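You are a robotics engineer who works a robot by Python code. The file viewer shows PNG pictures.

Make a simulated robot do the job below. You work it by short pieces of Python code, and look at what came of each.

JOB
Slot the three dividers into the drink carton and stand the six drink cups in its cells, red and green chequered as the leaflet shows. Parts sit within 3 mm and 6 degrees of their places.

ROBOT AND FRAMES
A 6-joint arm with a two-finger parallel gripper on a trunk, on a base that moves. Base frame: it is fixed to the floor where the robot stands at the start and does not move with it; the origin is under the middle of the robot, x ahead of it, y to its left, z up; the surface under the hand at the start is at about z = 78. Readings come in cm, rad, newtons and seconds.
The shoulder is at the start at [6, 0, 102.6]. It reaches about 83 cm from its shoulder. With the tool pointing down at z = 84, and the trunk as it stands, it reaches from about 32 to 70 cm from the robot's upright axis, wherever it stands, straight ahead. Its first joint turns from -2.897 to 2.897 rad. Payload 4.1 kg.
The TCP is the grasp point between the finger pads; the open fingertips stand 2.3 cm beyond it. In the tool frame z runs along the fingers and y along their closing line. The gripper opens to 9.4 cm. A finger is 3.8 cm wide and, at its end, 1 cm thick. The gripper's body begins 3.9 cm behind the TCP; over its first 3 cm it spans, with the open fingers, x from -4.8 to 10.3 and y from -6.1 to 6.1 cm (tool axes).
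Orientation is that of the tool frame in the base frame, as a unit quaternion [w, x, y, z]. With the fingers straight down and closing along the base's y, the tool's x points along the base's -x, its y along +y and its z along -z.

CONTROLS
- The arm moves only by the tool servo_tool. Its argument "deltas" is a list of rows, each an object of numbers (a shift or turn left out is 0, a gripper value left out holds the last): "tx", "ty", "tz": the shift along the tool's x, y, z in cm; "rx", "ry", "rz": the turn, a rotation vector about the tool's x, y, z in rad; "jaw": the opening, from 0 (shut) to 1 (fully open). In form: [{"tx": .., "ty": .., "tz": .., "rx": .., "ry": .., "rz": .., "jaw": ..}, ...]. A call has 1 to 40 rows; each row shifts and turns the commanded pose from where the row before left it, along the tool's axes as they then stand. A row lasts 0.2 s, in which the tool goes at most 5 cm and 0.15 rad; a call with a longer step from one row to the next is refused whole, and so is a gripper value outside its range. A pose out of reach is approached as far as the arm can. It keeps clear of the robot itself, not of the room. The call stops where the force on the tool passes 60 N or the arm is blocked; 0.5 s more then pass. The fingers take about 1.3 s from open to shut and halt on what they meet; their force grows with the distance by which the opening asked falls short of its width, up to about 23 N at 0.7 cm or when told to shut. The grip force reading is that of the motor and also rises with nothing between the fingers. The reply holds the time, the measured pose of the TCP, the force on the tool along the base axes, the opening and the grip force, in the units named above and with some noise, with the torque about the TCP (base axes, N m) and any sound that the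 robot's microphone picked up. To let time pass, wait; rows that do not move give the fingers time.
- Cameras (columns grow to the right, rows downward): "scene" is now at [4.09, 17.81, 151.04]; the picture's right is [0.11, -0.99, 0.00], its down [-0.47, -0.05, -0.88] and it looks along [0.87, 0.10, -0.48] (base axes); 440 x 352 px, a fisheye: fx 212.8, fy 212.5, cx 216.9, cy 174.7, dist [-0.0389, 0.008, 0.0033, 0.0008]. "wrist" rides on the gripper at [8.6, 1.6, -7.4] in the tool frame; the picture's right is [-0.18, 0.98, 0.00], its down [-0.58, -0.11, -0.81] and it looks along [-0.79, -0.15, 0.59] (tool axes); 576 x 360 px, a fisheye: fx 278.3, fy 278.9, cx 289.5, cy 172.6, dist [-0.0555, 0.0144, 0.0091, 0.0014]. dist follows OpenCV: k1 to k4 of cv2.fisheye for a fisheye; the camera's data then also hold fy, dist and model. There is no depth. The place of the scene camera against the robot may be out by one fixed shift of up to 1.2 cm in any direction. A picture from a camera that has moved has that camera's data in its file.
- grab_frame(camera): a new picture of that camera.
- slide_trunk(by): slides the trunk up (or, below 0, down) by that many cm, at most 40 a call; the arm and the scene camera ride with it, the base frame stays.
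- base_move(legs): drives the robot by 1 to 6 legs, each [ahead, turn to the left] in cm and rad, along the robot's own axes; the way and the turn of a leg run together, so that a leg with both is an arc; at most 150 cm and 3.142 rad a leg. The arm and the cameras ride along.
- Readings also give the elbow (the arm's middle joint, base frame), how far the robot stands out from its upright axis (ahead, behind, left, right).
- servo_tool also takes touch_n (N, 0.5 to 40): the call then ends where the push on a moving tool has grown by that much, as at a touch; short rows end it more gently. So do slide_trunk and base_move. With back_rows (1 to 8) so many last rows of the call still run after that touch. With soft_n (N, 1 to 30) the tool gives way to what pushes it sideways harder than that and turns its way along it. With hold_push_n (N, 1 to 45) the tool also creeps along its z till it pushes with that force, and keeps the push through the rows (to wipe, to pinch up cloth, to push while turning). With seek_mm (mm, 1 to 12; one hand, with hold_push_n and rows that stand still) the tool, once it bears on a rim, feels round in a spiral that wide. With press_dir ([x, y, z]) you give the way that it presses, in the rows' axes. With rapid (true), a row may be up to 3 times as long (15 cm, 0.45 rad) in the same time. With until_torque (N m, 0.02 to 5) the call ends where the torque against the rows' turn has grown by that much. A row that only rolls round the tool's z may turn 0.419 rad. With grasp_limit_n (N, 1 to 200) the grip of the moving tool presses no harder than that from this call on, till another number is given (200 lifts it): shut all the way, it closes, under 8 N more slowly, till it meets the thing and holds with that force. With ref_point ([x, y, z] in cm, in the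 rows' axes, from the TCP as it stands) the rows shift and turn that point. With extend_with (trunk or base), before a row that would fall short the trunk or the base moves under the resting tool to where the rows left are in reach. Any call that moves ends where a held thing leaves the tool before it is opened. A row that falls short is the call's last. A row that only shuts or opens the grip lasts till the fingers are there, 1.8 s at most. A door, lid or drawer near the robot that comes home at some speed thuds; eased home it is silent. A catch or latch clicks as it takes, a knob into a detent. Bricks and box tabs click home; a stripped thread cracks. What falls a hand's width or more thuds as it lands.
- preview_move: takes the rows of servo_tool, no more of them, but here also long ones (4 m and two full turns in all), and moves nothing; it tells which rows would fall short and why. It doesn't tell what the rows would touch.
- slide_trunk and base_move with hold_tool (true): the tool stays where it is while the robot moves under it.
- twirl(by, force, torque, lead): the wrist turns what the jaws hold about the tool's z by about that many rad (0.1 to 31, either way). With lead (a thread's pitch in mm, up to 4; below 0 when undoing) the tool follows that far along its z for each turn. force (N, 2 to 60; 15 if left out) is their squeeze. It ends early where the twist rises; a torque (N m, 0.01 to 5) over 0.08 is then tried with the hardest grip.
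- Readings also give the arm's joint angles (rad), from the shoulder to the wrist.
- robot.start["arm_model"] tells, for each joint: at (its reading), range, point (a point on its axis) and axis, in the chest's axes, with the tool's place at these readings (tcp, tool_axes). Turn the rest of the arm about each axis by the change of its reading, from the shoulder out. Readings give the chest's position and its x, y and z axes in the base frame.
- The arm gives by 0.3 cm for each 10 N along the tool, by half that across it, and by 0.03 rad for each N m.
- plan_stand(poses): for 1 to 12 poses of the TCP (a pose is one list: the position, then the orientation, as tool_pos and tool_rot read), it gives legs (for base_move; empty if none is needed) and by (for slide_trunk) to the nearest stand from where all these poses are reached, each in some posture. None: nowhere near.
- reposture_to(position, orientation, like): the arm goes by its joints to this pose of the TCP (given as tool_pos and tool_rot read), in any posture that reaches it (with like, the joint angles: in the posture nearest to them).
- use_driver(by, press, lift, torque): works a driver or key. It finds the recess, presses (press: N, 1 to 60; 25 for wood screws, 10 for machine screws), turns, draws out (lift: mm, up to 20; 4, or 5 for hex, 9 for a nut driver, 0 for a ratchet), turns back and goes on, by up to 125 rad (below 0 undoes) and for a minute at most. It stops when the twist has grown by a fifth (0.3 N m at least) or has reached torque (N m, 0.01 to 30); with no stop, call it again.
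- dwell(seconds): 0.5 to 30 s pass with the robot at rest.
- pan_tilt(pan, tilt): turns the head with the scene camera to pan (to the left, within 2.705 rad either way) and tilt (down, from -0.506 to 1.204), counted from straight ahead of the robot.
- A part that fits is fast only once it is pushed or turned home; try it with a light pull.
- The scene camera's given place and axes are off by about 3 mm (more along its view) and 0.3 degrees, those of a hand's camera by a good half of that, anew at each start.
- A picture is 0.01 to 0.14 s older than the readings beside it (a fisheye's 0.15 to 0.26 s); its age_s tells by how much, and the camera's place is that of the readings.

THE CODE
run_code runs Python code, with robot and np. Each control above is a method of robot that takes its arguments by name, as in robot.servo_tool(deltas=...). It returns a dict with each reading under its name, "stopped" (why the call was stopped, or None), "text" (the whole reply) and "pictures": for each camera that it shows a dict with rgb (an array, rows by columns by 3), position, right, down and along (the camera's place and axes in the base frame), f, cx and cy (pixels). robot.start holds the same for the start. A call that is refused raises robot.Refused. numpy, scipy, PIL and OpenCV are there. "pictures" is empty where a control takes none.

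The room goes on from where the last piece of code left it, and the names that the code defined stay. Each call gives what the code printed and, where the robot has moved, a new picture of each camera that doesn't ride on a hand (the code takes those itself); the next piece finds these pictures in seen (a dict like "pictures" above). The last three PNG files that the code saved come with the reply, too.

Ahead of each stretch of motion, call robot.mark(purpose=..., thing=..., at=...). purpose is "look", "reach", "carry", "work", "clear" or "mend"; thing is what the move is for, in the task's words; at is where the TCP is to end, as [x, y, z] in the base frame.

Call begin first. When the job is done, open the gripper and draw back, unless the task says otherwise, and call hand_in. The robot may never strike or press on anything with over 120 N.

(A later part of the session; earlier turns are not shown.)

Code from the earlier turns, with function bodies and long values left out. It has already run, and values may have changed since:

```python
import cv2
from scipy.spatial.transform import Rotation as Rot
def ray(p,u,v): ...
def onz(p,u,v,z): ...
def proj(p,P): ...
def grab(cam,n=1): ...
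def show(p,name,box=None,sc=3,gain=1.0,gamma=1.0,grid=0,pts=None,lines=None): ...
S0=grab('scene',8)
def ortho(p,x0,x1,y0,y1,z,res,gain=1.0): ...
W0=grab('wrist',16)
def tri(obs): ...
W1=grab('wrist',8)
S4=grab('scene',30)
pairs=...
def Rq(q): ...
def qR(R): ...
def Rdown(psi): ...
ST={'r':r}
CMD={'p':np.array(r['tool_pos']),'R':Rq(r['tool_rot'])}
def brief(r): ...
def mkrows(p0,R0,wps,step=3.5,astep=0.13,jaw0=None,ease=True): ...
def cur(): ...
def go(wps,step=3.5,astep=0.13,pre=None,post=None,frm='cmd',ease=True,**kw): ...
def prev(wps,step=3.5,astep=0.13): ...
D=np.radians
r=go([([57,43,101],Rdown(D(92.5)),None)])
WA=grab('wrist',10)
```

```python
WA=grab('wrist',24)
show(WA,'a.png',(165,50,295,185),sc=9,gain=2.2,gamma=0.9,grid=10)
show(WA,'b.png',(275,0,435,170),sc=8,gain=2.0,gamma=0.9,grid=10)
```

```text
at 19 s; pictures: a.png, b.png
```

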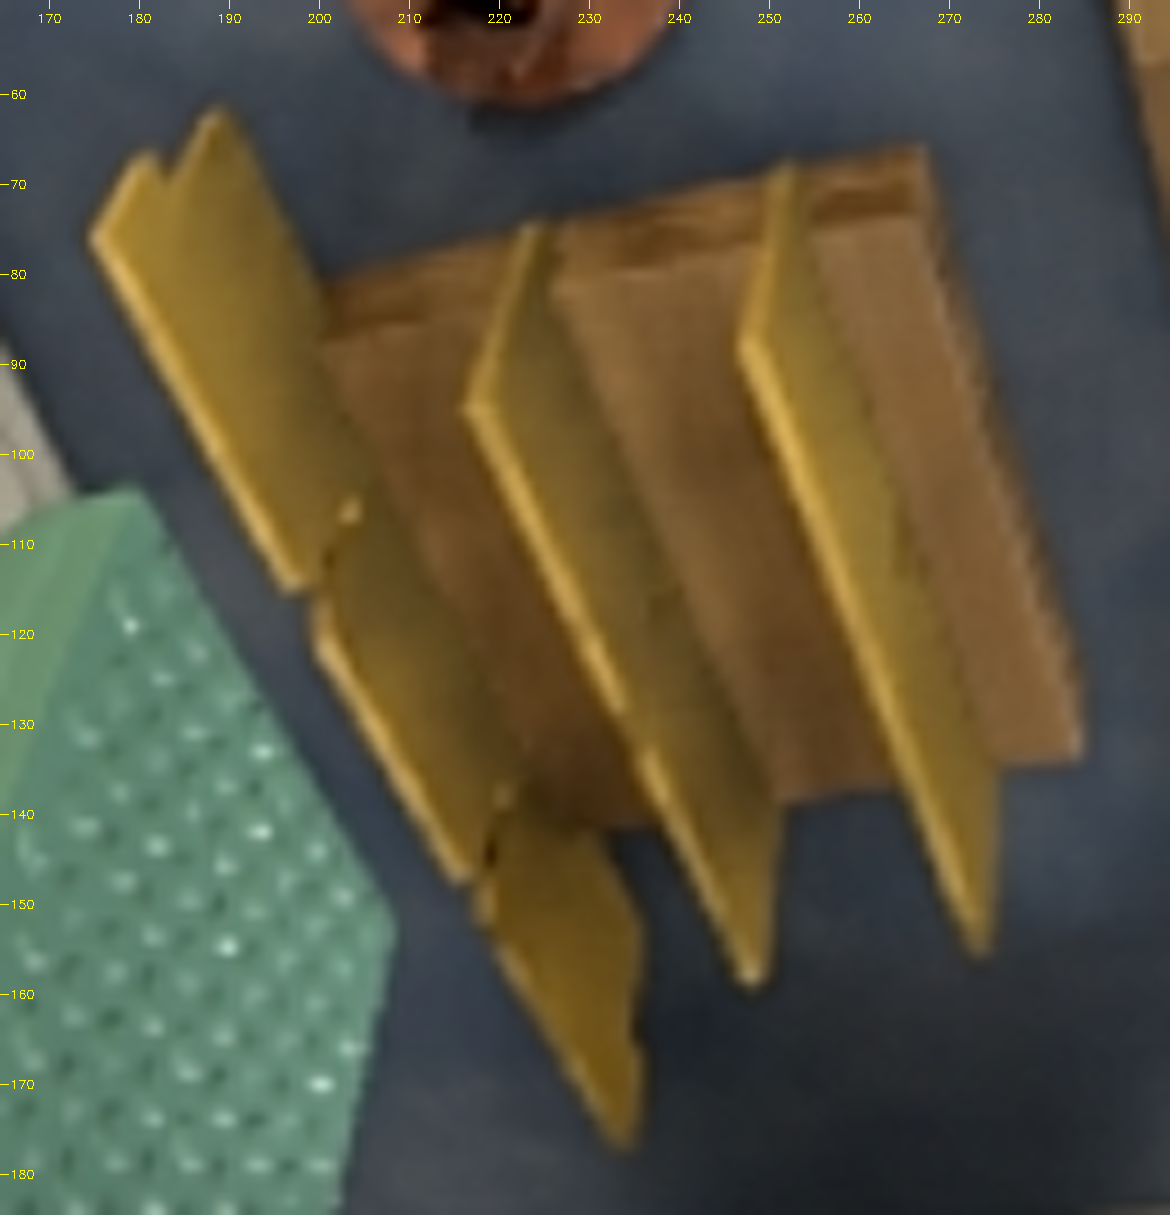

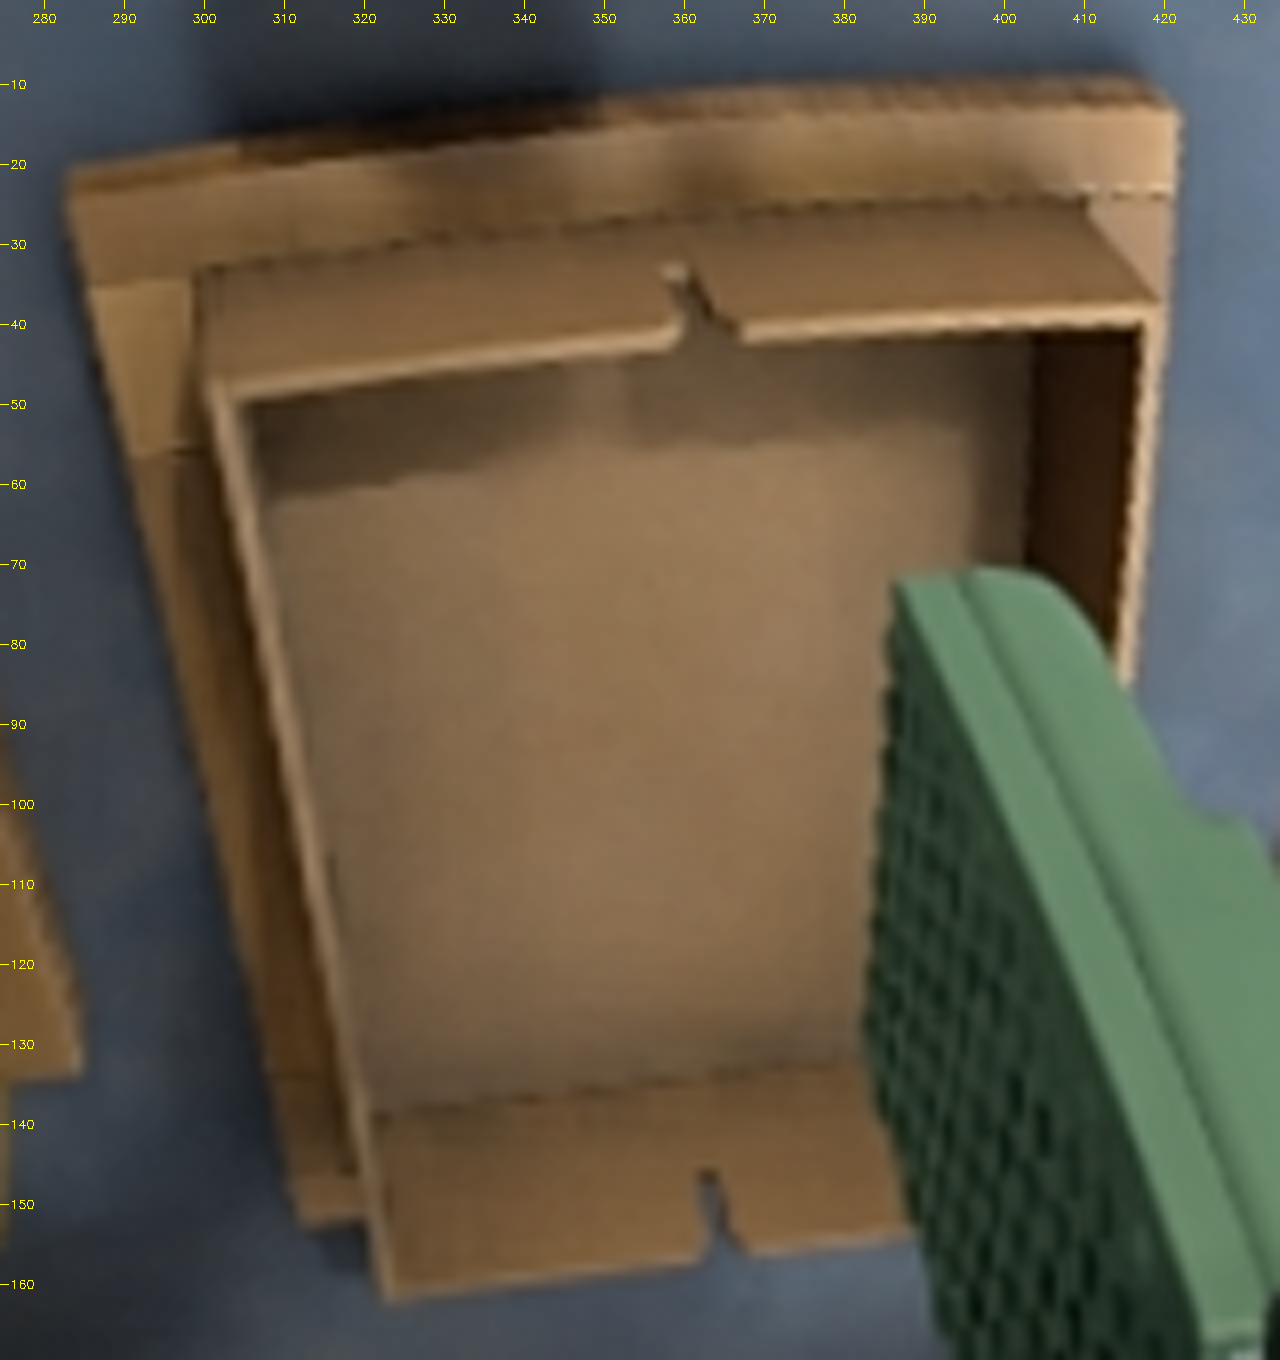

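```python
def Z(box,sc): return lambda x,y:(box[0]+(x+.5)/sc-.5,box[1]+(y+.5)/sc-.5)
za=Z((165,50),9); zb=Z((275,0),8)
FA=dict(LTR=za(98,238),LTL=za(624,1145),M_TR=za(474,405),M_TL=za(751,978),F_TR=za(748,345),F_TL=za(977,948),
 cBR=zb(210,383),cFR=zb(1165,305),cBL=zb(385,1303),nR=zb(712,337),nL=zb(724,1257),nRb=zb(676,272),nLb=zb(708,1170))
for k,v in FA.items(): print(k,np.round(v,1),onz(WA,*v,82.7), tri([(WA,*v),(S4,*pairs[k][1])]) if k in pairs else '')
robot.mark(purpose='reach',thing='long divider',at=[68.5,48.5,95])
r=go([([68.5,48.5,95],Rdown(D(93)),None)])
WB=grab('wrist',24)
show(WB,'a.png',sc=2.7,gain=1.5,grid=20)
```

```text
LTR [175.4  76. ] [71.169 48.506 82.7  ] (array([71.833, 48.987, 82.68 ]), [[-3.2, 4.27], [-0.07, 1.57]])
LTL [233.9 176.8] [69.879 68.8   82.7  ] (array([70.752, 70.246, 82.017]), [[-1.82, 2.05], [-0.23, 1.08]])
M_TR [217.2  94.6] [67.045 52.353 82.7  ] (array([67.657, 52.958, 82.6  ]), [[-2.98, 4.13], [-0.0, 1.57]])
M_TL [248.  158.2] [66.333 64.545 82.7  ] 
F_TR [247.7  87.9] [63.198 52.116 82.7  ] (array([63.613, 52.524, 82.897]), [[-2.81, 4.25], [0.14, 1.55]])
F_TL [273.1 154.9] [62.502 64.346 82.7  ] (array([63.063, 65.533, 82.159]), [[-2.04, 2.63], [-0.08, 1.27]])
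cBR [300.8  47.4] [56.554 47.765 82.7  ] (array([56.921, 48.638, 82.185]), [[-2.59, 5.13], [0.57, 1.63]])
cFR [420.2  37.7] [43.593 47.051 82.7  ] (array([43.713, 47.652, 82.595]), [[-1.88, 4.26], [0.85, 1.38]])
cBL [322.7 162.4] [55.47  67.098 82.7  ] (array([55.729, 69.046, 81.56 ]), [[-1.53, 2.09], [0.01, 1.08]])
nR [363.6  41.7] [49.993 47.589 82.7  ] 
nL [365.1 156.7] [49.014 66.563 82.7  ] 
nRb [359.1  33.6] [50.464 46.593 82.7  ] 
nLb [363.1 145.8] [49.482 64.061 82.7  ] 
t 20.9 pos [68.43, 48.46, 94.97] psi 92.75 z [ 0.    -0.003 -1.   ] F [0.3, -0.7, -0.5] T [-0.02, 0.01, 0.0] gap 9.39 0.2 stop None
   q [-0.445, 0.672, 0.0, 1.37, -0.002, 1.103, -1.129] elbow [40.58, 33.8, 124.8] chest [14.9, 22.93, 102.75]
at 21 s; pictures: scene, a.png
```

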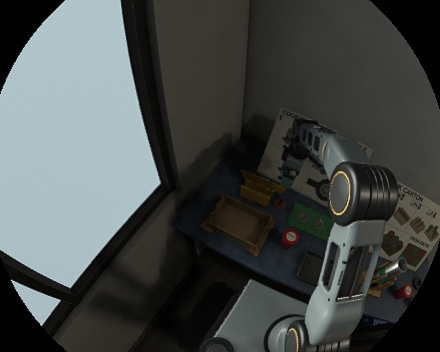

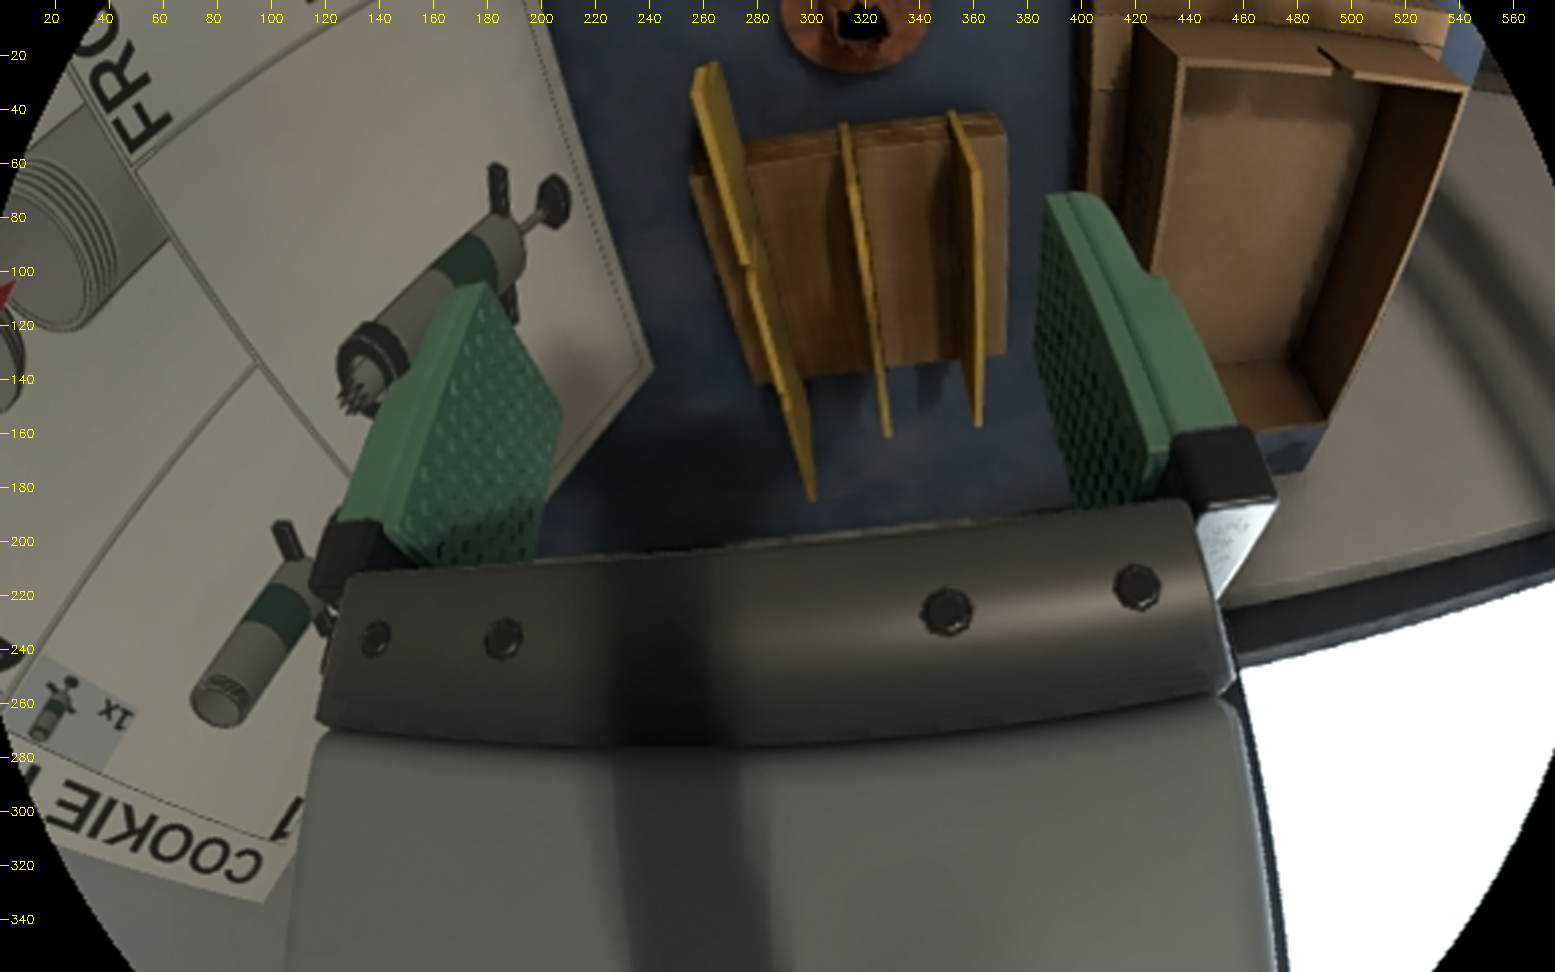

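```python
show(WB,'a.png',(245,10,385,195),sc=7,gain=2.2,gamma=0.9,grid=10)
show(WB,'b.png',(395,0,555,180),sc=7,gain=2.2,gamma=0.9,grid=10)
```

```text
at 21 s; pictures: a.png, b.png
```

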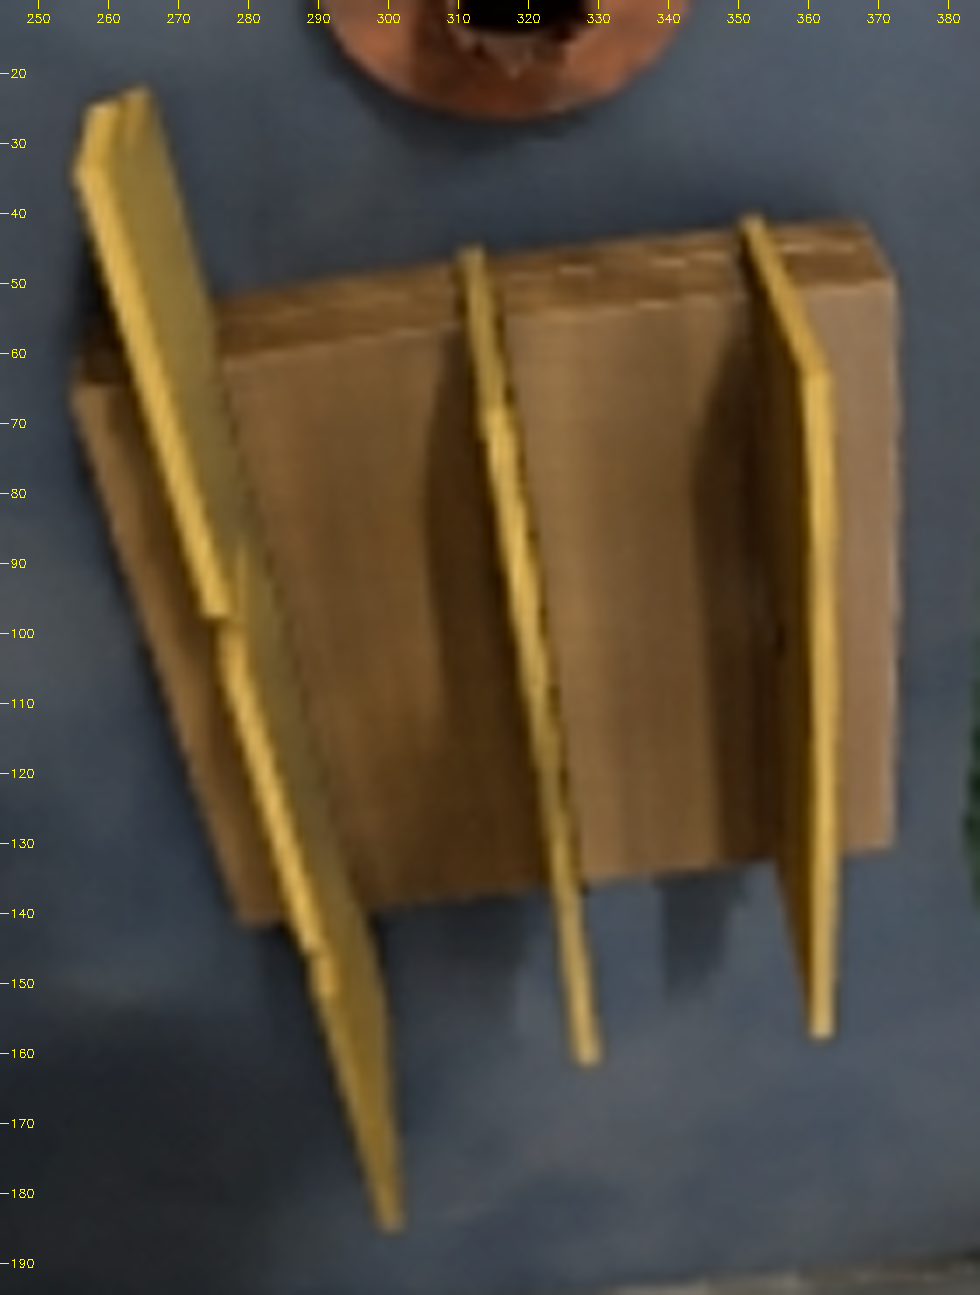

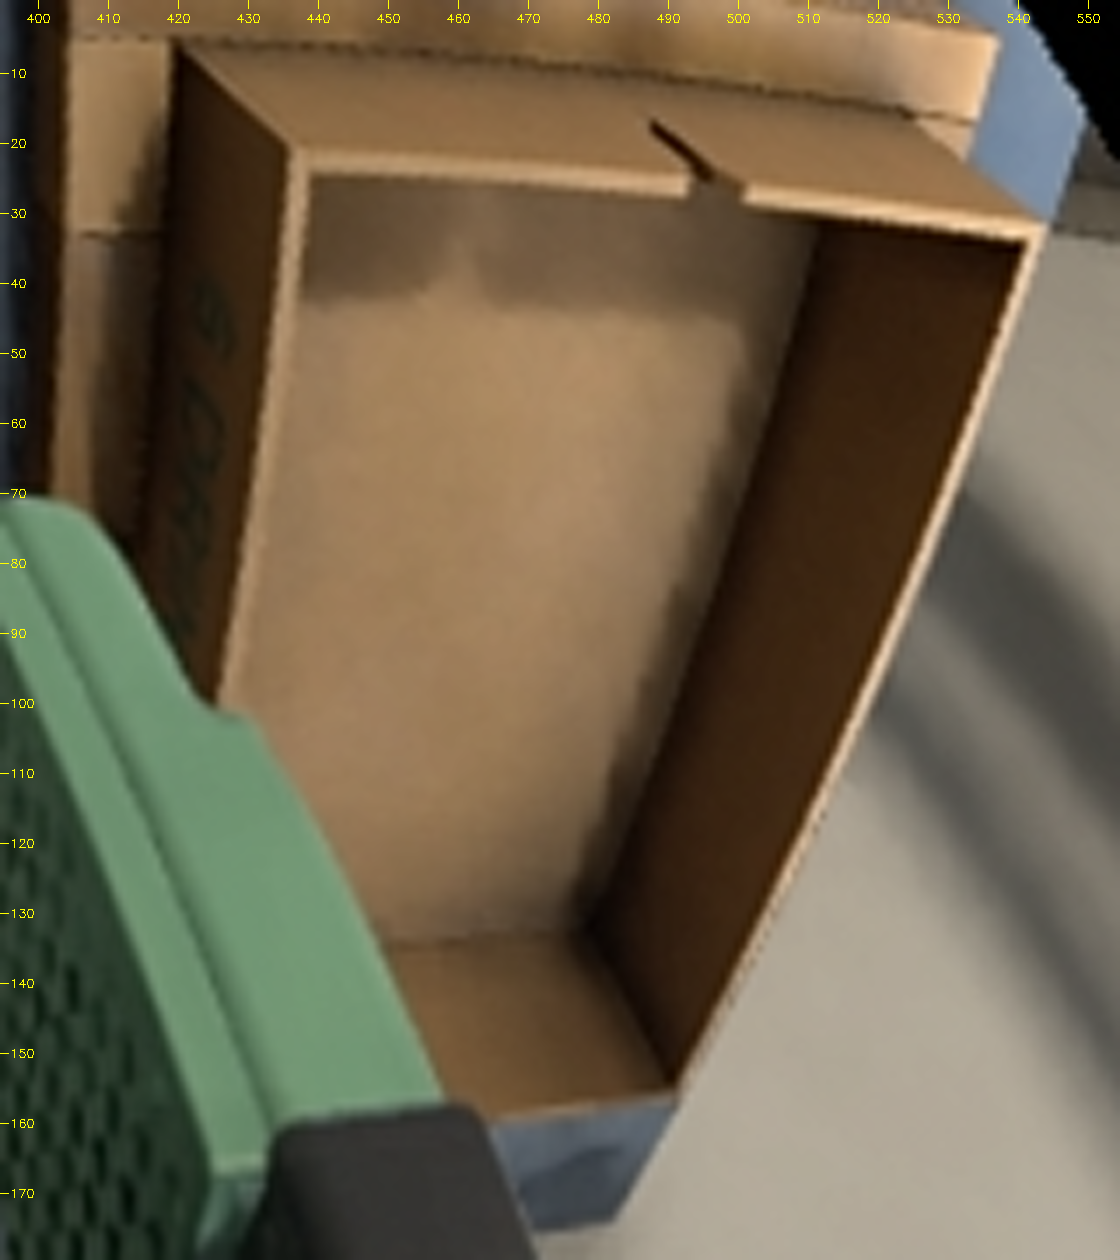

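```python
ya=Z((245,10),7); yb=Z((395,0),7)
FA.update(LtabR=za(147,152),LbotR=za(217,107),MbotR=za(535,224),FbotR=za(788,165),rackFR=za(922,148),rackFRt=za(930,212),rackFLt=za(1084,758),s1=za(293,588),s2=za(460,879),nR1=zb(680,337),nR2=zb(742,333),LTR=za(97,236),F_TL=za(979,953),M_TL=za(752,983),LTL=za(625,1149))
FB=dict(LTR=ya(88,170),LTL=ya(392,1231),M_TR=ya(497,412),M_TL=ya(589,1064),F_TR=ya(818,372),F_TL=ya(821,1038),LtabR=ya(99,106),LbotR=ya(138,90),MbotR=ya(471,248),FbotR=ya(750,217),rackFR=ya(862,220),rackFRt=ya(895,280),rackFLt=ya(893,846),s1=ya(216,616),s2=ya(314,953),
 cBR=yb(290,148),cFR=yb(1047,226),nR1=yb(688,187),nR2=yb(744,194))
T3={}
for k in FB:
    T3[k],e=tri([(WA,*FA[k]),(WB,*FB[k])]); print(k,T3[k],e)
print('cFL',onz(WB,*yb(679,1101),T3['cFR'][2]), 'cBL',onz(WA,*FA['cBL'],T3['cBR'][2]),'nL',onz(WA,*FA['nL'],T3['cBR'][2]))
```

```text
LTR [70.815 48.098 83.298] [[-0.16, -0.32], [0.24, 0.49]]
LTL [69.833 68.765 82.91 ] [[-0.05, 0.45], [0.09, -0.6]]
M_TR [66.803 51.924 83.244] [[-0.08, -0.33], [0.13, 0.47]]
M_TL [66.186 64.213 83.129] [[0.01, 0.18], [0.02, -0.25]]
F_TR [63.026 51.641 83.291] [[-0.11, -0.48], [0.15, 0.68]]
F_TL [62.395 64.038 83.119] [[0.01, 0.23], [0.01, -0.3]]
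LtabR [70.943 48.268 80.975] [[-0.16, -0.29], [0.23, 0.45]]
LbotR [70.771 48.928 78.873] [[-0.05, -0.1], [0.09, 0.15]]
MbotR [66.81  51.959 78.874] [[-0.12, -0.35], [0.17, 0.5]]
FbotR [63.015 51.752 78.837] [[-0.06, -0.21], [0.08, 0.29]]
rackFR [61.264 52.247 78.078] [[-0.06, -0.23], [0.08, 0.32]]
rackFRt [61.113 52.517 79.426] [[-0.05, -0.22], [0.07, 0.3]]
rackFLt [60.613 63.173 79.841] [[0.02, 0.01], [0.0, -0.02]]
s1 [70.569 54.683 83.006] [[-0.02, -0.14], [0.06, 0.19]]
s2 [70.204 61.08  83.055] [[0.01, 0.23], [0.02, -0.33]]
cBR [56.555 47.782 82.667] [[0.01, -0.0], [-0.01, 0.02]]
cFR [43.605 47.069 82.758] [[0.11, 0.39], [-0.08, -0.42]]
nR1 [50.385 47.666 82.536] [[0.04, 0.08], [-0.04, -0.08]]
nR2 [49.598 47.53  82.76 ] [[0.06, 0.18], [-0.06, -0.19]]
cFL [42.608 66.467 82.758] cBL [55.469 67.14  82.667] nL [49.006 66.604 82.667]
at 21 s; pictures: none, as the robot has not moved
```

```python
def toolcam(p,r=None):
    """camera data in the tool frame"""
    r=r or ST['r']; P=np.array(r['tool_pos']);R=Rq(r['tool_rot'])
    q=dict(p); q['position']=R.T@(p['position']-P)
    for k in('right','down','along'): q[k]=R.T@p[k]
    return q
TC=toolcam(WB); print({k:TC[k] for k in('position','right','down','along')})
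rB=ST['r']
for n,(u,v) in dict(Rn=(386.3,71.7),Rf=(382.3,127),Ln=(179.6,103.4),Lf=(208.7,152)).items():
    print(n,onz(TC,u,v,2.3))
g=4.695
L=[([1.9,s*g,2.3],[-1.9,s*g,2.3]) for s in(1,-1)]+[([x,s*g,2.3],[x,s*g,-2]) for s in(1,-1) for x in(1.9,-1.9)]
show(TC,'a.png',(110,55,480,220),sc=4,gain=1.8,grid=20,lines=L)
```

```text
{'position': array([ 8.726,  1.561, -7.545]), 'right': array([-0.184,  0.983, -0.002]), 'down': array([-0.582, -0.111, -0.806]), 'along': array([-0.792, -0.147,  0.592])}
Rn [1.954 4.547 2.3  ]
Rf [-1.467  4.511  2.3  ]
Ln [ 1.997 -5.003  2.3  ]
Lf [-1.688 -4.966  2.3  ]
at 21 s; pictures: a.png
```

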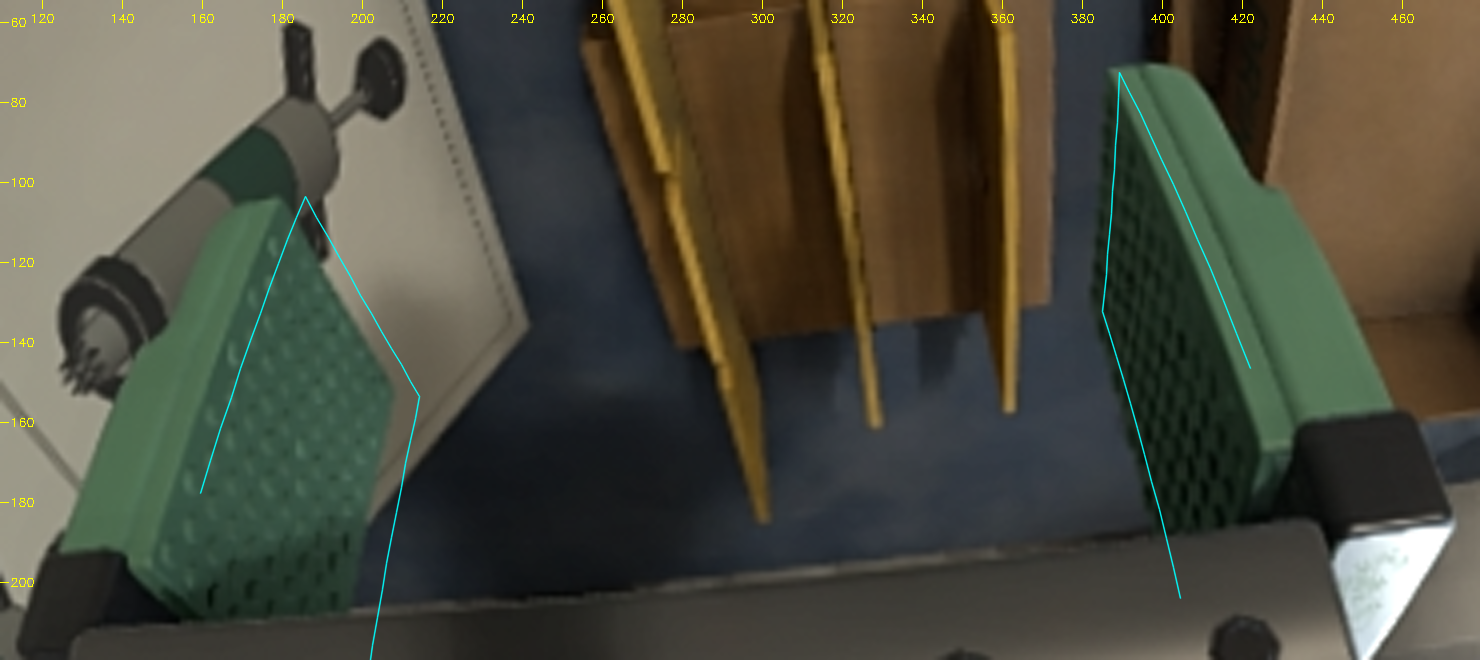

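```python
for i in range(3):
    g=robot.grab_frame(camera='wrist'); p=g['pictures']['wrist']; print(g['text'],g['taken'],p['position'],p['along'])
for i in range(3):
    r=robot.dwell(seconds=0.5); print(r['tool_pos'],r['tool_rot'],r['force'],r['time_s'])
ST['r']=r
print(rB['tool_pos'],rB['tool_rot'], CMD)
TC=toolcam(WB); print({k:TC[k] for k in('position','right','down','along')})
T0=toolcam(W0,robot.start); print({k:T0[k] for k in('position','right','down','along')})
```

```text
taken  [ 67.29  39.69 102.54] [ 0.108  0.797 -0.595]
taken  [ 67.29  39.69 102.54] [ 0.108  0.797 -0.595]
taken  [ 67.29  39.69 102.54] [ 0.108  0.797 -0.595]
[68.45, 48.46, 95.01] [0.001, 0.724, -0.69, 0.001] [-0.3, 0.5, 0.1] 21.4
[68.45, 48.45, 95.02] [0.001, 0.724, -0.69, 0.001] [-0.5, 0.8, -0.2] 21.9
[68.45, 48.46, 95.02] [0.001, 0.724, -0.69, 0.001] [0.3, 0.1, -0.9] 22.4
[68.43, 48.46, 94.97] [0.001, 0.724, -0.69, 0.001] {'p': array([68.5, 48.5, 95. ]), 'R': array([[ 0.052, -0.999,  0.   ],
       [-0.999, -0.052,  0.   ],
       [ 0.   ,  0.   , -1.   ]])}
{'position': array([ 8.725,  1.581, -7.495]), 'right': array([-0.184,  0.983, -0.002]), 'down': array([-0.582, -0.111, -0.806]), 'along': array([-0.792, -0.147,  0.592])}
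{'position': array([ 8.565,  1.53 , -7.523]), 'right': array([-0.184,  0.983, -0.001]), 'down': array([-0.578, -0.109, -0.808]), 'along': array([-0.795, -0.148,  0.589])}
at 22 s; pictures: scene
```

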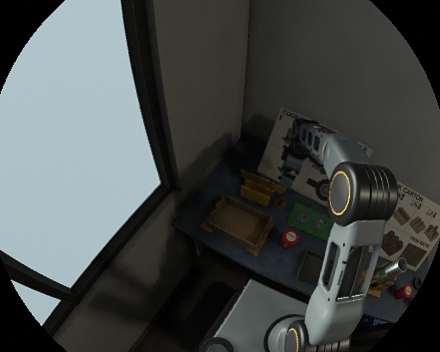

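```python
for n,p,rr in (('W0',W0,robot.start),('W1',W1,dict(tool_pos=[56.52,12.31,112.02],tool_rot=[0.0,-0.022,1.0,0.0])),('WA',WA,dict(tool_pos=[56.94,42.81,100.97],tool_rot=qR(Rot.from_rotvec([-0.003,0,0]).as_matrix()@Rdown(D(92.43))))),('WB',WB,r)):
    t=toolcam(p,rr); print(n,t['position'],t['right'],t['down'],t['along'],'| world off',p['position']-np.array(rr['tool_pos'])-Rq(rr['tool_rot'])@np.array([8.6,1.6,-7.4]))
print(Rq(r['tool_rot']))
```

```text
W0 [ 8.565  1.53  -7.523] [-0.184  0.983 -0.001] [-0.578 -0.109 -0.808] [-0.795 -0.148  0.589] | world off [ 0.035 -0.07   0.123]
W1 [ 8.771  1.527 -7.54 ] [-0.184  0.983  0.001] [-0.583 -0.108 -0.806] [-0.792 -0.149  0.592] | world off [-0.168 -0.08   0.14 ]
WA [ 8.534  1.563 -7.604] [-0.184  0.983  0.001] [-0.582 -0.108 -0.806] [-0.792 -0.149  0.592] | world off [0.034 0.068 0.204]
WB [ 8.725  1.581 -7.495] [-0.184  0.983 -0.002] [-0.582 -0.111 -0.806] [-0.792 -0.147  0.592] | world off [ 0.025 -0.124  0.096]
[[ 0.048 -0.999  0.   ]
 [-0.999 -0.048 -0.003]
 [ 0.003  0.    -1.   ]]
at 22 s; pictures: none, as the robot has not moved
```

```python
HE=toolcam(WB)   # given camera in tool frame, at rest
Rhe=np.stack([HE['right'],HE['down'],HE['along']],1); U,_,Vt=np.linalg.svd(Rhe); Rhe=U@Vt
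DEL=np.array([-0.25,0.2,0.16])
def toolpose(p):
    Rc=np.stack([p['right'],p['down'],p['along']],1); U,_,Vt=np.linalg.svd(Rc); Rc=U@Vt
    R=Rc@Rhe.T; return p['position']-R@HE['position'],R
def fix(p):
    P,R=toolpose(p); q=dict(p); q['position']=p['position']+R@DEL; q['tp']=P; q['tR']=R; return q
def wr(n=16): return fix(grab('wrist',n))
def intool(p):
    q=dict(p); q['position']=HE['position']+DEL
    q['right'],q['down'],q['along']=Rhe.T; return q
WAf,WBf=fix(WA),fix(WB)
robot.mark(purpose='reach',thing='long divider',at=[70.12,58.65,83.0])
r=go([([70.12,58.65,87.6],Rdown(D(92.8)),0.24)],step=2.5)
WC=wr(20); print(WC['tp'])
show(WC,'a.png',sc=2.7,gain=1.6,grid=20)
```

```text
t 24.1 pos [70.08, 58.65, 87.71] psi 92.75 z [ 0.002 -0.004 -1.   ] F [0.8, -0.7, -0.4] T [-0.06, -0.02, -0.03] gap 2.3 0.0 stop None
   q [-0.581, 1.016, 0.0, 0.979, -0.005, 1.15, -0.991] elbow [44.02, 40.02, 115.68] chest [14.93, 22.96, 102.75]
[70.108 58.636 87.645]
at 24 s; pictures: scene, a.png
```

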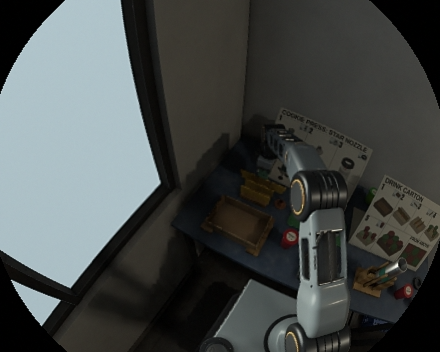

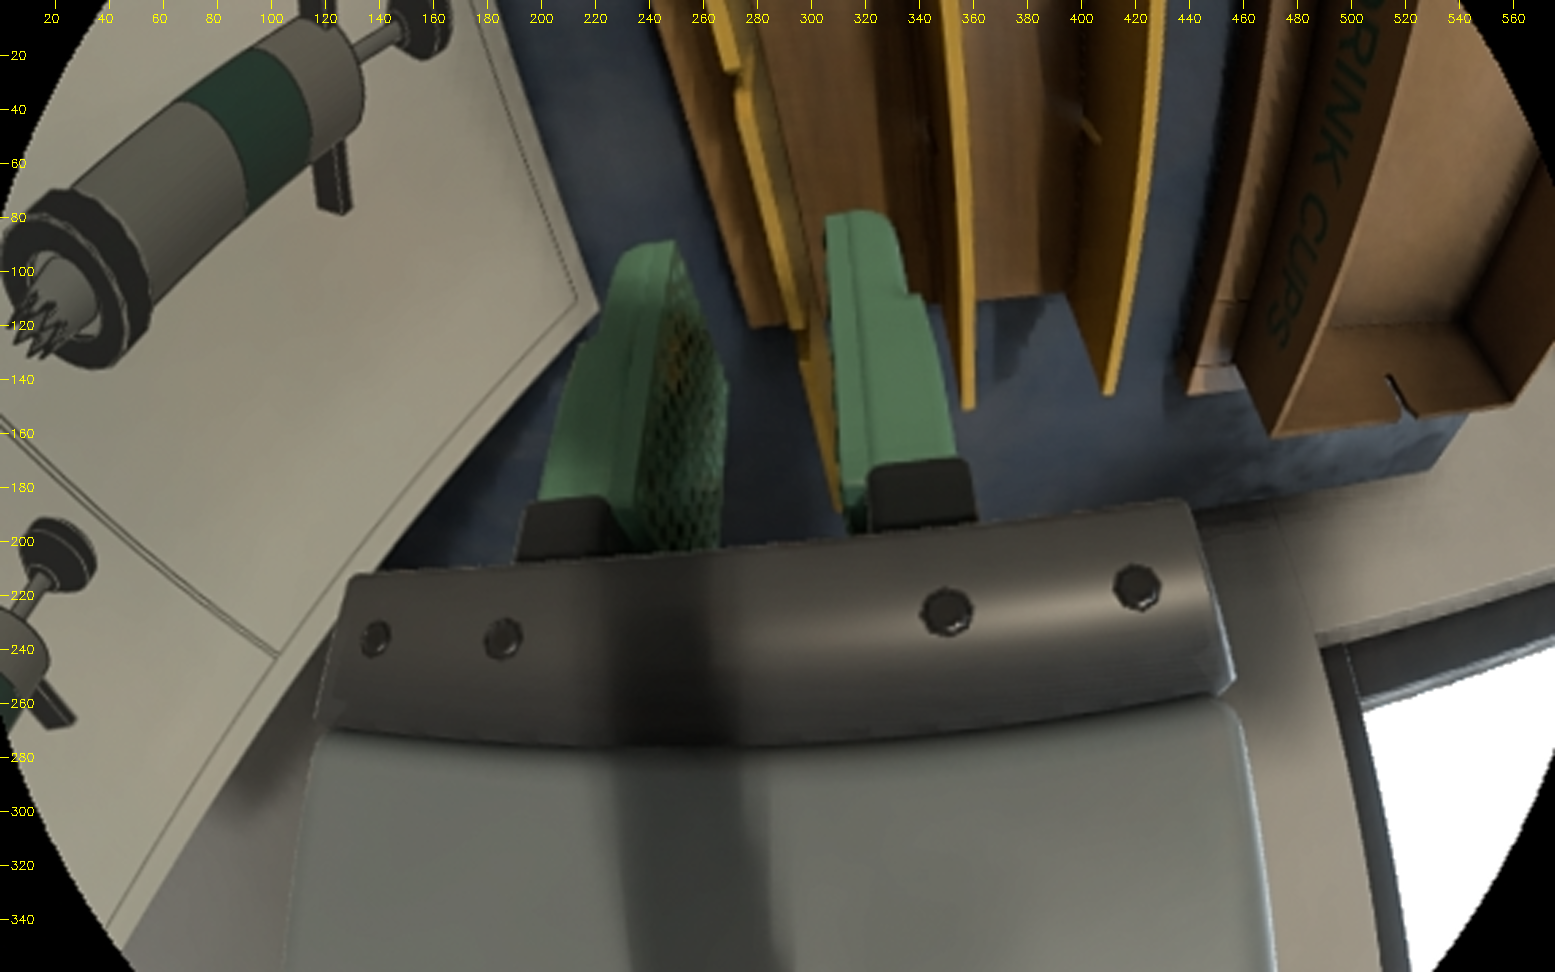

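```python
def frame(c,yaw):
    # u along the length (about +y), v across (about +x)
    u=np.array([-np.sin(yaw),np.cos(yaw),0]); v=np.array([np.cos(yaw),np.sin(yaw),0]); c=np.array([c[0],c[1],0.])
    return lambda a,b,z: c+a*u+b*v+np.array([0,0,z])
def ridge(p,A,B,n=14,rng=3.5,sign=1,chan=None):
    """offsets (px) of the bright line next to segment AB; returns pixel points"""
    g=(p['rgb'][...,0]*0.5+p['rgb'][...,1]*0.5).astype(np.float32) if chan is None else chan(p['rgb']).astype(np.float32)
    out=[]
    for f in np.linspace(0,1,n):
        P=A+f*(B-A); q=proj(p,P); t=proj(p,P+0.01*(B-A))-q; t/=np.linalg.norm(t); nn=np.array([-t[1],t[0]])
        if not(4<q[0]<571 and 3<q[1]<355): continue
        s=np.arange(-rng-3,rng+3.01,0.1)
        pts=q[None,None]+s[:,None,None]*nn+np.arange(-2,2.1,1)[None,:,None]*t
        pr=cv2.remap(g,pts[...,0].astype(np.float32),pts[...,1].astype(np.float32),cv2.INTER_CUBIC).mean(1)
        d=np.gradient(pr); m=np.abs(s)<=rng
        i=np.argmax(np.where(m,pr,-1)); 
        lo=max(i-40,0); hi=min(i+40,len(s)-1)
        if i-lo<3 or hi-i<3: continue
        a=lo+np.argmax(d[lo:i]); b=i+np.argmin(d[i:hi])
        if d[a]<0.2 or d[b]>-0.2: continue
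        out.append((q+nn*(s[a]+s[b])/2,s[b]-s[a]))
    return out
def linedist(p,px,A,B):
    n=np.cross(A-p['position'],B-p['position']); n/=np.linalg.norm(n); d=ray(p,*px); return (n@d)/np.linalg.norm(d)*p['f']
def cwalls(x):
    F=frame(x[:2],x[2]); l,w,z=x[3]/2,x[4]/2,x[5]
    return dict(R=(F(-l,-w,z),F(-l,w,z)),L=(F(l,-w,z),F(l,w,z)),F=(F(-l,-w,z),F(l,-w,z)),B=(F(-l,w,z),F(l,w,z)))
x0=np.array([49.36,57.37,D(3.07),19.1,12.65,82.54])
cw=cwalls(x0); obsC=[]
def addobs(lst,p,key,seg,f0,f1,n=10,**k):
    A,B=seg; o=ridge(p,A+f0*(B-A),A+f1*(B-A),n,**k); lst+= [(p,key,px) for px,w in o]; print(key,len(o),np.round(np.median([w for _,w in o]),2) if o else None,end=' | ')
for p,spec in ((WAf,[('R',.05,.42),('R',.58,.95),('B',.05,.95),('F',.03,.2),('L',.58,.95)]),(WBf,[('R',.05,.42),('R',.58,.95),('F',.05,.95),('B',.05,.4),('L',.05,.35)]),(WC,[('B',.5,.95),('L',.05,.42),('L',.58,.95),('F',.7,.95)])):
    for k,a,b in spec: addobs(obsC,p,k,cw[k],a,b)
    print()
from scipy.optimize import least_squares
def resC(x,obs): 
    w=cwalls(x); return np.array([linedist(p,px,*w[k]) for p,k,px in obs])
sC=least_squares(resC,x0,args=(obsC,),loss='soft_l1',f_scale=0.3); xC=sC.x
print(xC,np.degrees(xC[2]),np.std(sC.fun))
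for p,n in((WAf,'A'),(WBf,'B'),(WC,'C')):
    for k in 'RLFB':
        e=[f for (pp,kk,_),f in zip(obsC,sC.fun) if pp is p and kk==k]
        if e: print(n,k,np.round(e,1))
def dline(x):
    F=frame(x[:2],x[2]); return F(-x[3]/2,0,x[4]),F(x[3]/2,0,x[4])
DV={}
for name,x0d,specs in (('long',[70.12,58.65,D(2.8),20.6,83.0],[(WAf,.03,.28),(WAf,.37,.6),(WBf,.03,.28),(WBf,.37,.6),(WC,.37,.6)]),('mid',[66.29,58.3,D(2.9),12.3,83.0],[(WAf,.05,.95),(WBf,.05,.95),(WC,.25,.95)]),('front',[62.51,58.1,D(2.9),12.3,83.0],[(WAf,.05,.95),(WBf,.05,.95),(WC,.25,.95)])):
    ob=[]
    for p,a,b in specs: addobs(ob,p,name,dline(x0d),a,b,rng=4.5)
    f=lambda y:np.array([linedist(p,px,*dline([y[0],x0d[1],y[1],x0d[3],y[2]])) for p,k,px in ob])
    s=least_squares(f,[x0d[0],x0d[2],x0d[4]],loss='soft_l1',f_scale=0.3); print('\n',name,s.x[0],np.degrees(s.x[1]),s.x[2],np.std(s.fun)); DV[name]=[s.x[0],x0d[1],s.x[1],x0d[3],s.x[2]]
L=list(cwalls(xC).values())+[dline(v) for v in DV.values()]
show(WC,'a.png',(230,0,576,200),sc=4.5,gain=2,grid=20,lines=L)
show(WAf,'b.png',(160,20,430,190),sc=5.5,gain=2,grid=20,lines=L)
```

```text
R 10 2.4 | R 10 2.25 | B 10 2.15 | F 10 2.25 | L 8 1.7 | 
R 10 2.75 | R 10 3.0 | F 7 1.7 | B 10 2.75 | L 9 2.2 | 
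B 9 2.3 | L 7 2.9 | L 10 2.15 | F 3 2.6 | 
[49.35  57.484  0.048 19.247 12.765 82.426] 2.726149855207679 0.6810499035426347
A R [ 0.6  0.4  0.4  0.4  0.3  0.3  0.3  0.3  0.3  0.2  0.   0.2  0.1 -0.2  0.  -0.2 -0.2 -0.4 -0.4 -0.3]
A L [1.  1.2 1.3 0.9 1.1 1.1 0.9 0.9]
A F [ 0.3  0.1  0.3  0.3  0.2  0.3  0.1  0.2  0.3 -0.1]
A B [ 0.5  0.5  0.3  0.3  0.  -0.1 -0.4 -0.4 -0.5 -0.8]
B R [-0.   0.  -0.   0.1  0.   0.   0.1 -0.  -0.  -0.  -0.1 -0.1 -0.2 -0.  -0.2 -0.1 -0.1 -0.2 -0.1 -0.2]
B L [-0.  -1.8 -1.8  0.   0.1  0.1 -0.  -0.   0.3]
B F [-0.7 -0.7 -0.9 -0.8 -0.8 -0.7 -0.7]
B B [-0.4 -0.4 -0.3 -0.6 -0.4 -0.5 -0.6 -0.3 -0.6 -0.5]
C L [-0.6 -1.  -1.4 -1.2 -0.5 -2.  -2.1 -1.4 -1.8  0.3  0.4 -0.4 -0.3  0.5  0.4  0.1  0.4]
C F [-1.7 -0.1 -0.1]
C B [1.3 1.1 1.1 0.9 0.9 0.9 0.7 0.8 0.6]
long 10 2.2 | long 10 2.25 | long 10 3.8 | long 10 3.2 | long 10 5.5 | 
 long 70.06622899081658 3.17617842972801 82.98340712654827 0.23800195217240463
mid 10 2.15 | mid 10 3.25 | mid 10 5.2 | 
 mid 66.31840967610086 3.1685495817640428 82.84613329048254 0.22738820948384564
front 10 2.5 | front 10 3.1 | front 10 4.4 | 
 front 62.50823630198723 2.989248570460301 82.81284737200382 0.31084320043912905
at 24 s; pictures: a.png, b.png
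```

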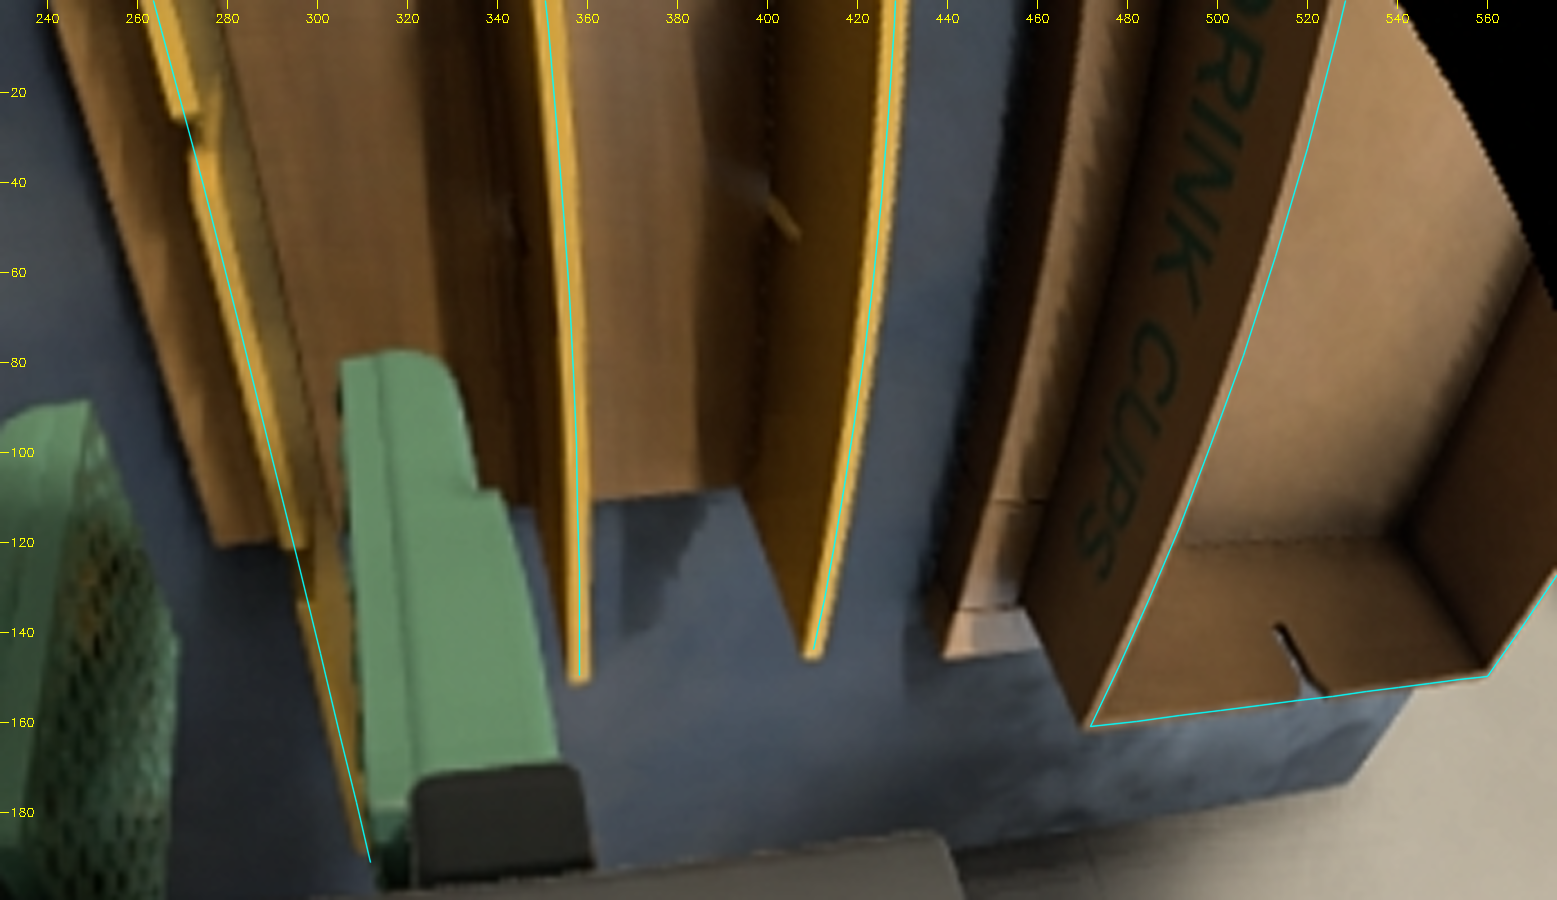

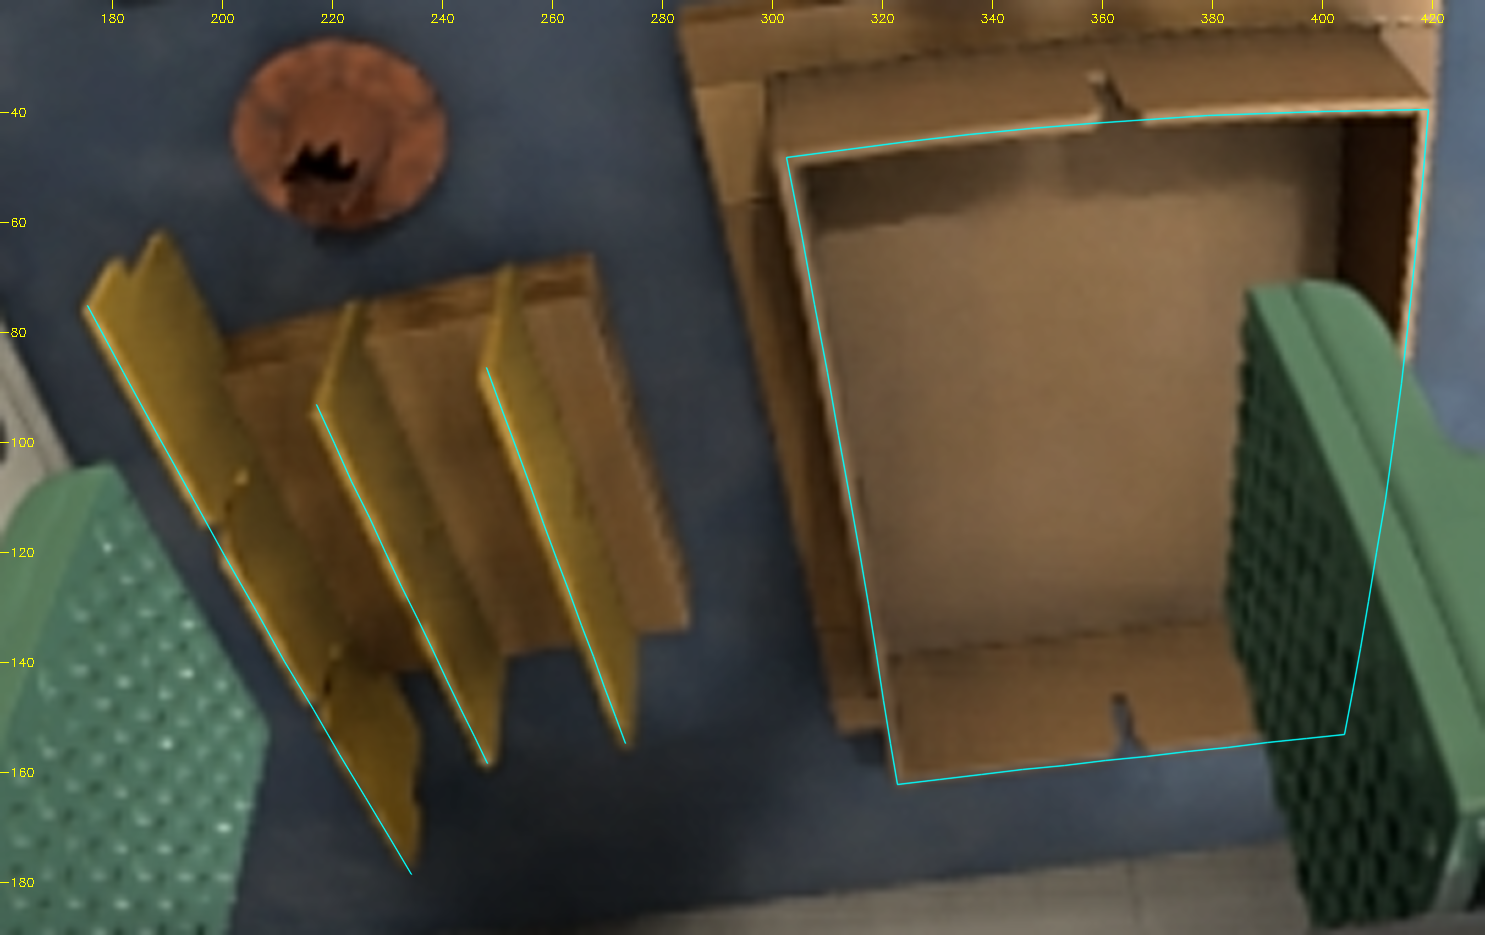

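```python
# static mask of the gripper per view
def gmask(p,open_=True):
    m=np.ones((360,576),np.uint8)
    cv2.fillPoly(m,[np.array([[108,360],[108,190],[135,190],[430,180],[430,152],[478,152],[478,360]])],0)
    if open_:
        cv2.fillPoly(m,[np.array([[165,100],[184,99],[213,152],[203,212],[110,212],[122,188]]),np.array([[382,67],[410,67],[435,98],[462,160],[440,200],[394,200],[378,128]])],0)
    else:
        cv2.fillPoly(m,[np.array([[225,85],[255,83],[274,140],[272,210],[185,210]]),np.array([[300,74],[335,72],[368,200],[304,205]])],0)
    m[(p['rgb'].sum(-1)<6)]=0
    return cv2.erode(m,np.ones((5,5),np.uint8))
views={'W0':(W0,gmask(W0)),'W1':(W1,gmask(W1)),'WA':(WA,gmask(WA)),'WB':(WB,gmask(WB)),'WC':(dict(WC,position=WC['position']-WC['tR']@DEL),gmask(WC,False))}
def rect(p,m,O,U,V,res):
    a=np.arange(0,np.linalg.norm(U),res);b=np.arange(0,np.linalg.norm(V),res)
    u=U/np.linalg.norm(U);v=V/np.linalg.norm(V)
    P=O+a[None,:,None]*u+b[:,None,None]*v
    q=proj(p,P).astype(np.float32)
    g=cv2.remap(p['rgb'].mean(-1).astype(np.float32),q[...,0],q[...,1],cv2.INTER_CUBIC)
    mm=cv2.remap(m,q[...,0],q[...,1],cv2.INTER_NEAREST)
    return g,mm,(lambda x,y:O+x*res*u+y*res*v)
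print(tri([(WA,177,106),(WB,241.5,135.5),(views['WC'][0],221.5,114)]))
print(tri([(WA,83.5,284),(WB,97,334),(W1,548,216)]))
print(tri([(W0,462,120.5),(W1,356.5,71.5)]))
print(tri([(W0,447,83),(W1,313,17)]),tri([(W0,240.5,113.5),(W1,104,79.5)]))
```

```text
(array([71.295, 52.251, 88.694]), [[-5.03, 28.68], [14.64, -12.87], [-11.86, -85.84]])
(array([ 91.412,  63.27 , 104.349]), [[-1.61, -0.46], [1.23, -0.74], [0.67, 0.13]])
(array([75.066, 21.391, 78.471]), [[0.05, -0.14], [-0.08, 0.2]])
(array([63.973, 14.672, 78.488]), [[0.21, -0.43], [-0.26, 0.57]]) (array([ 66.299, -27.192,  78.553]), [[0.05, -0.16], [-0.04, 0.16]])
at 24 s; pictures: none, as the robot has not moved
```

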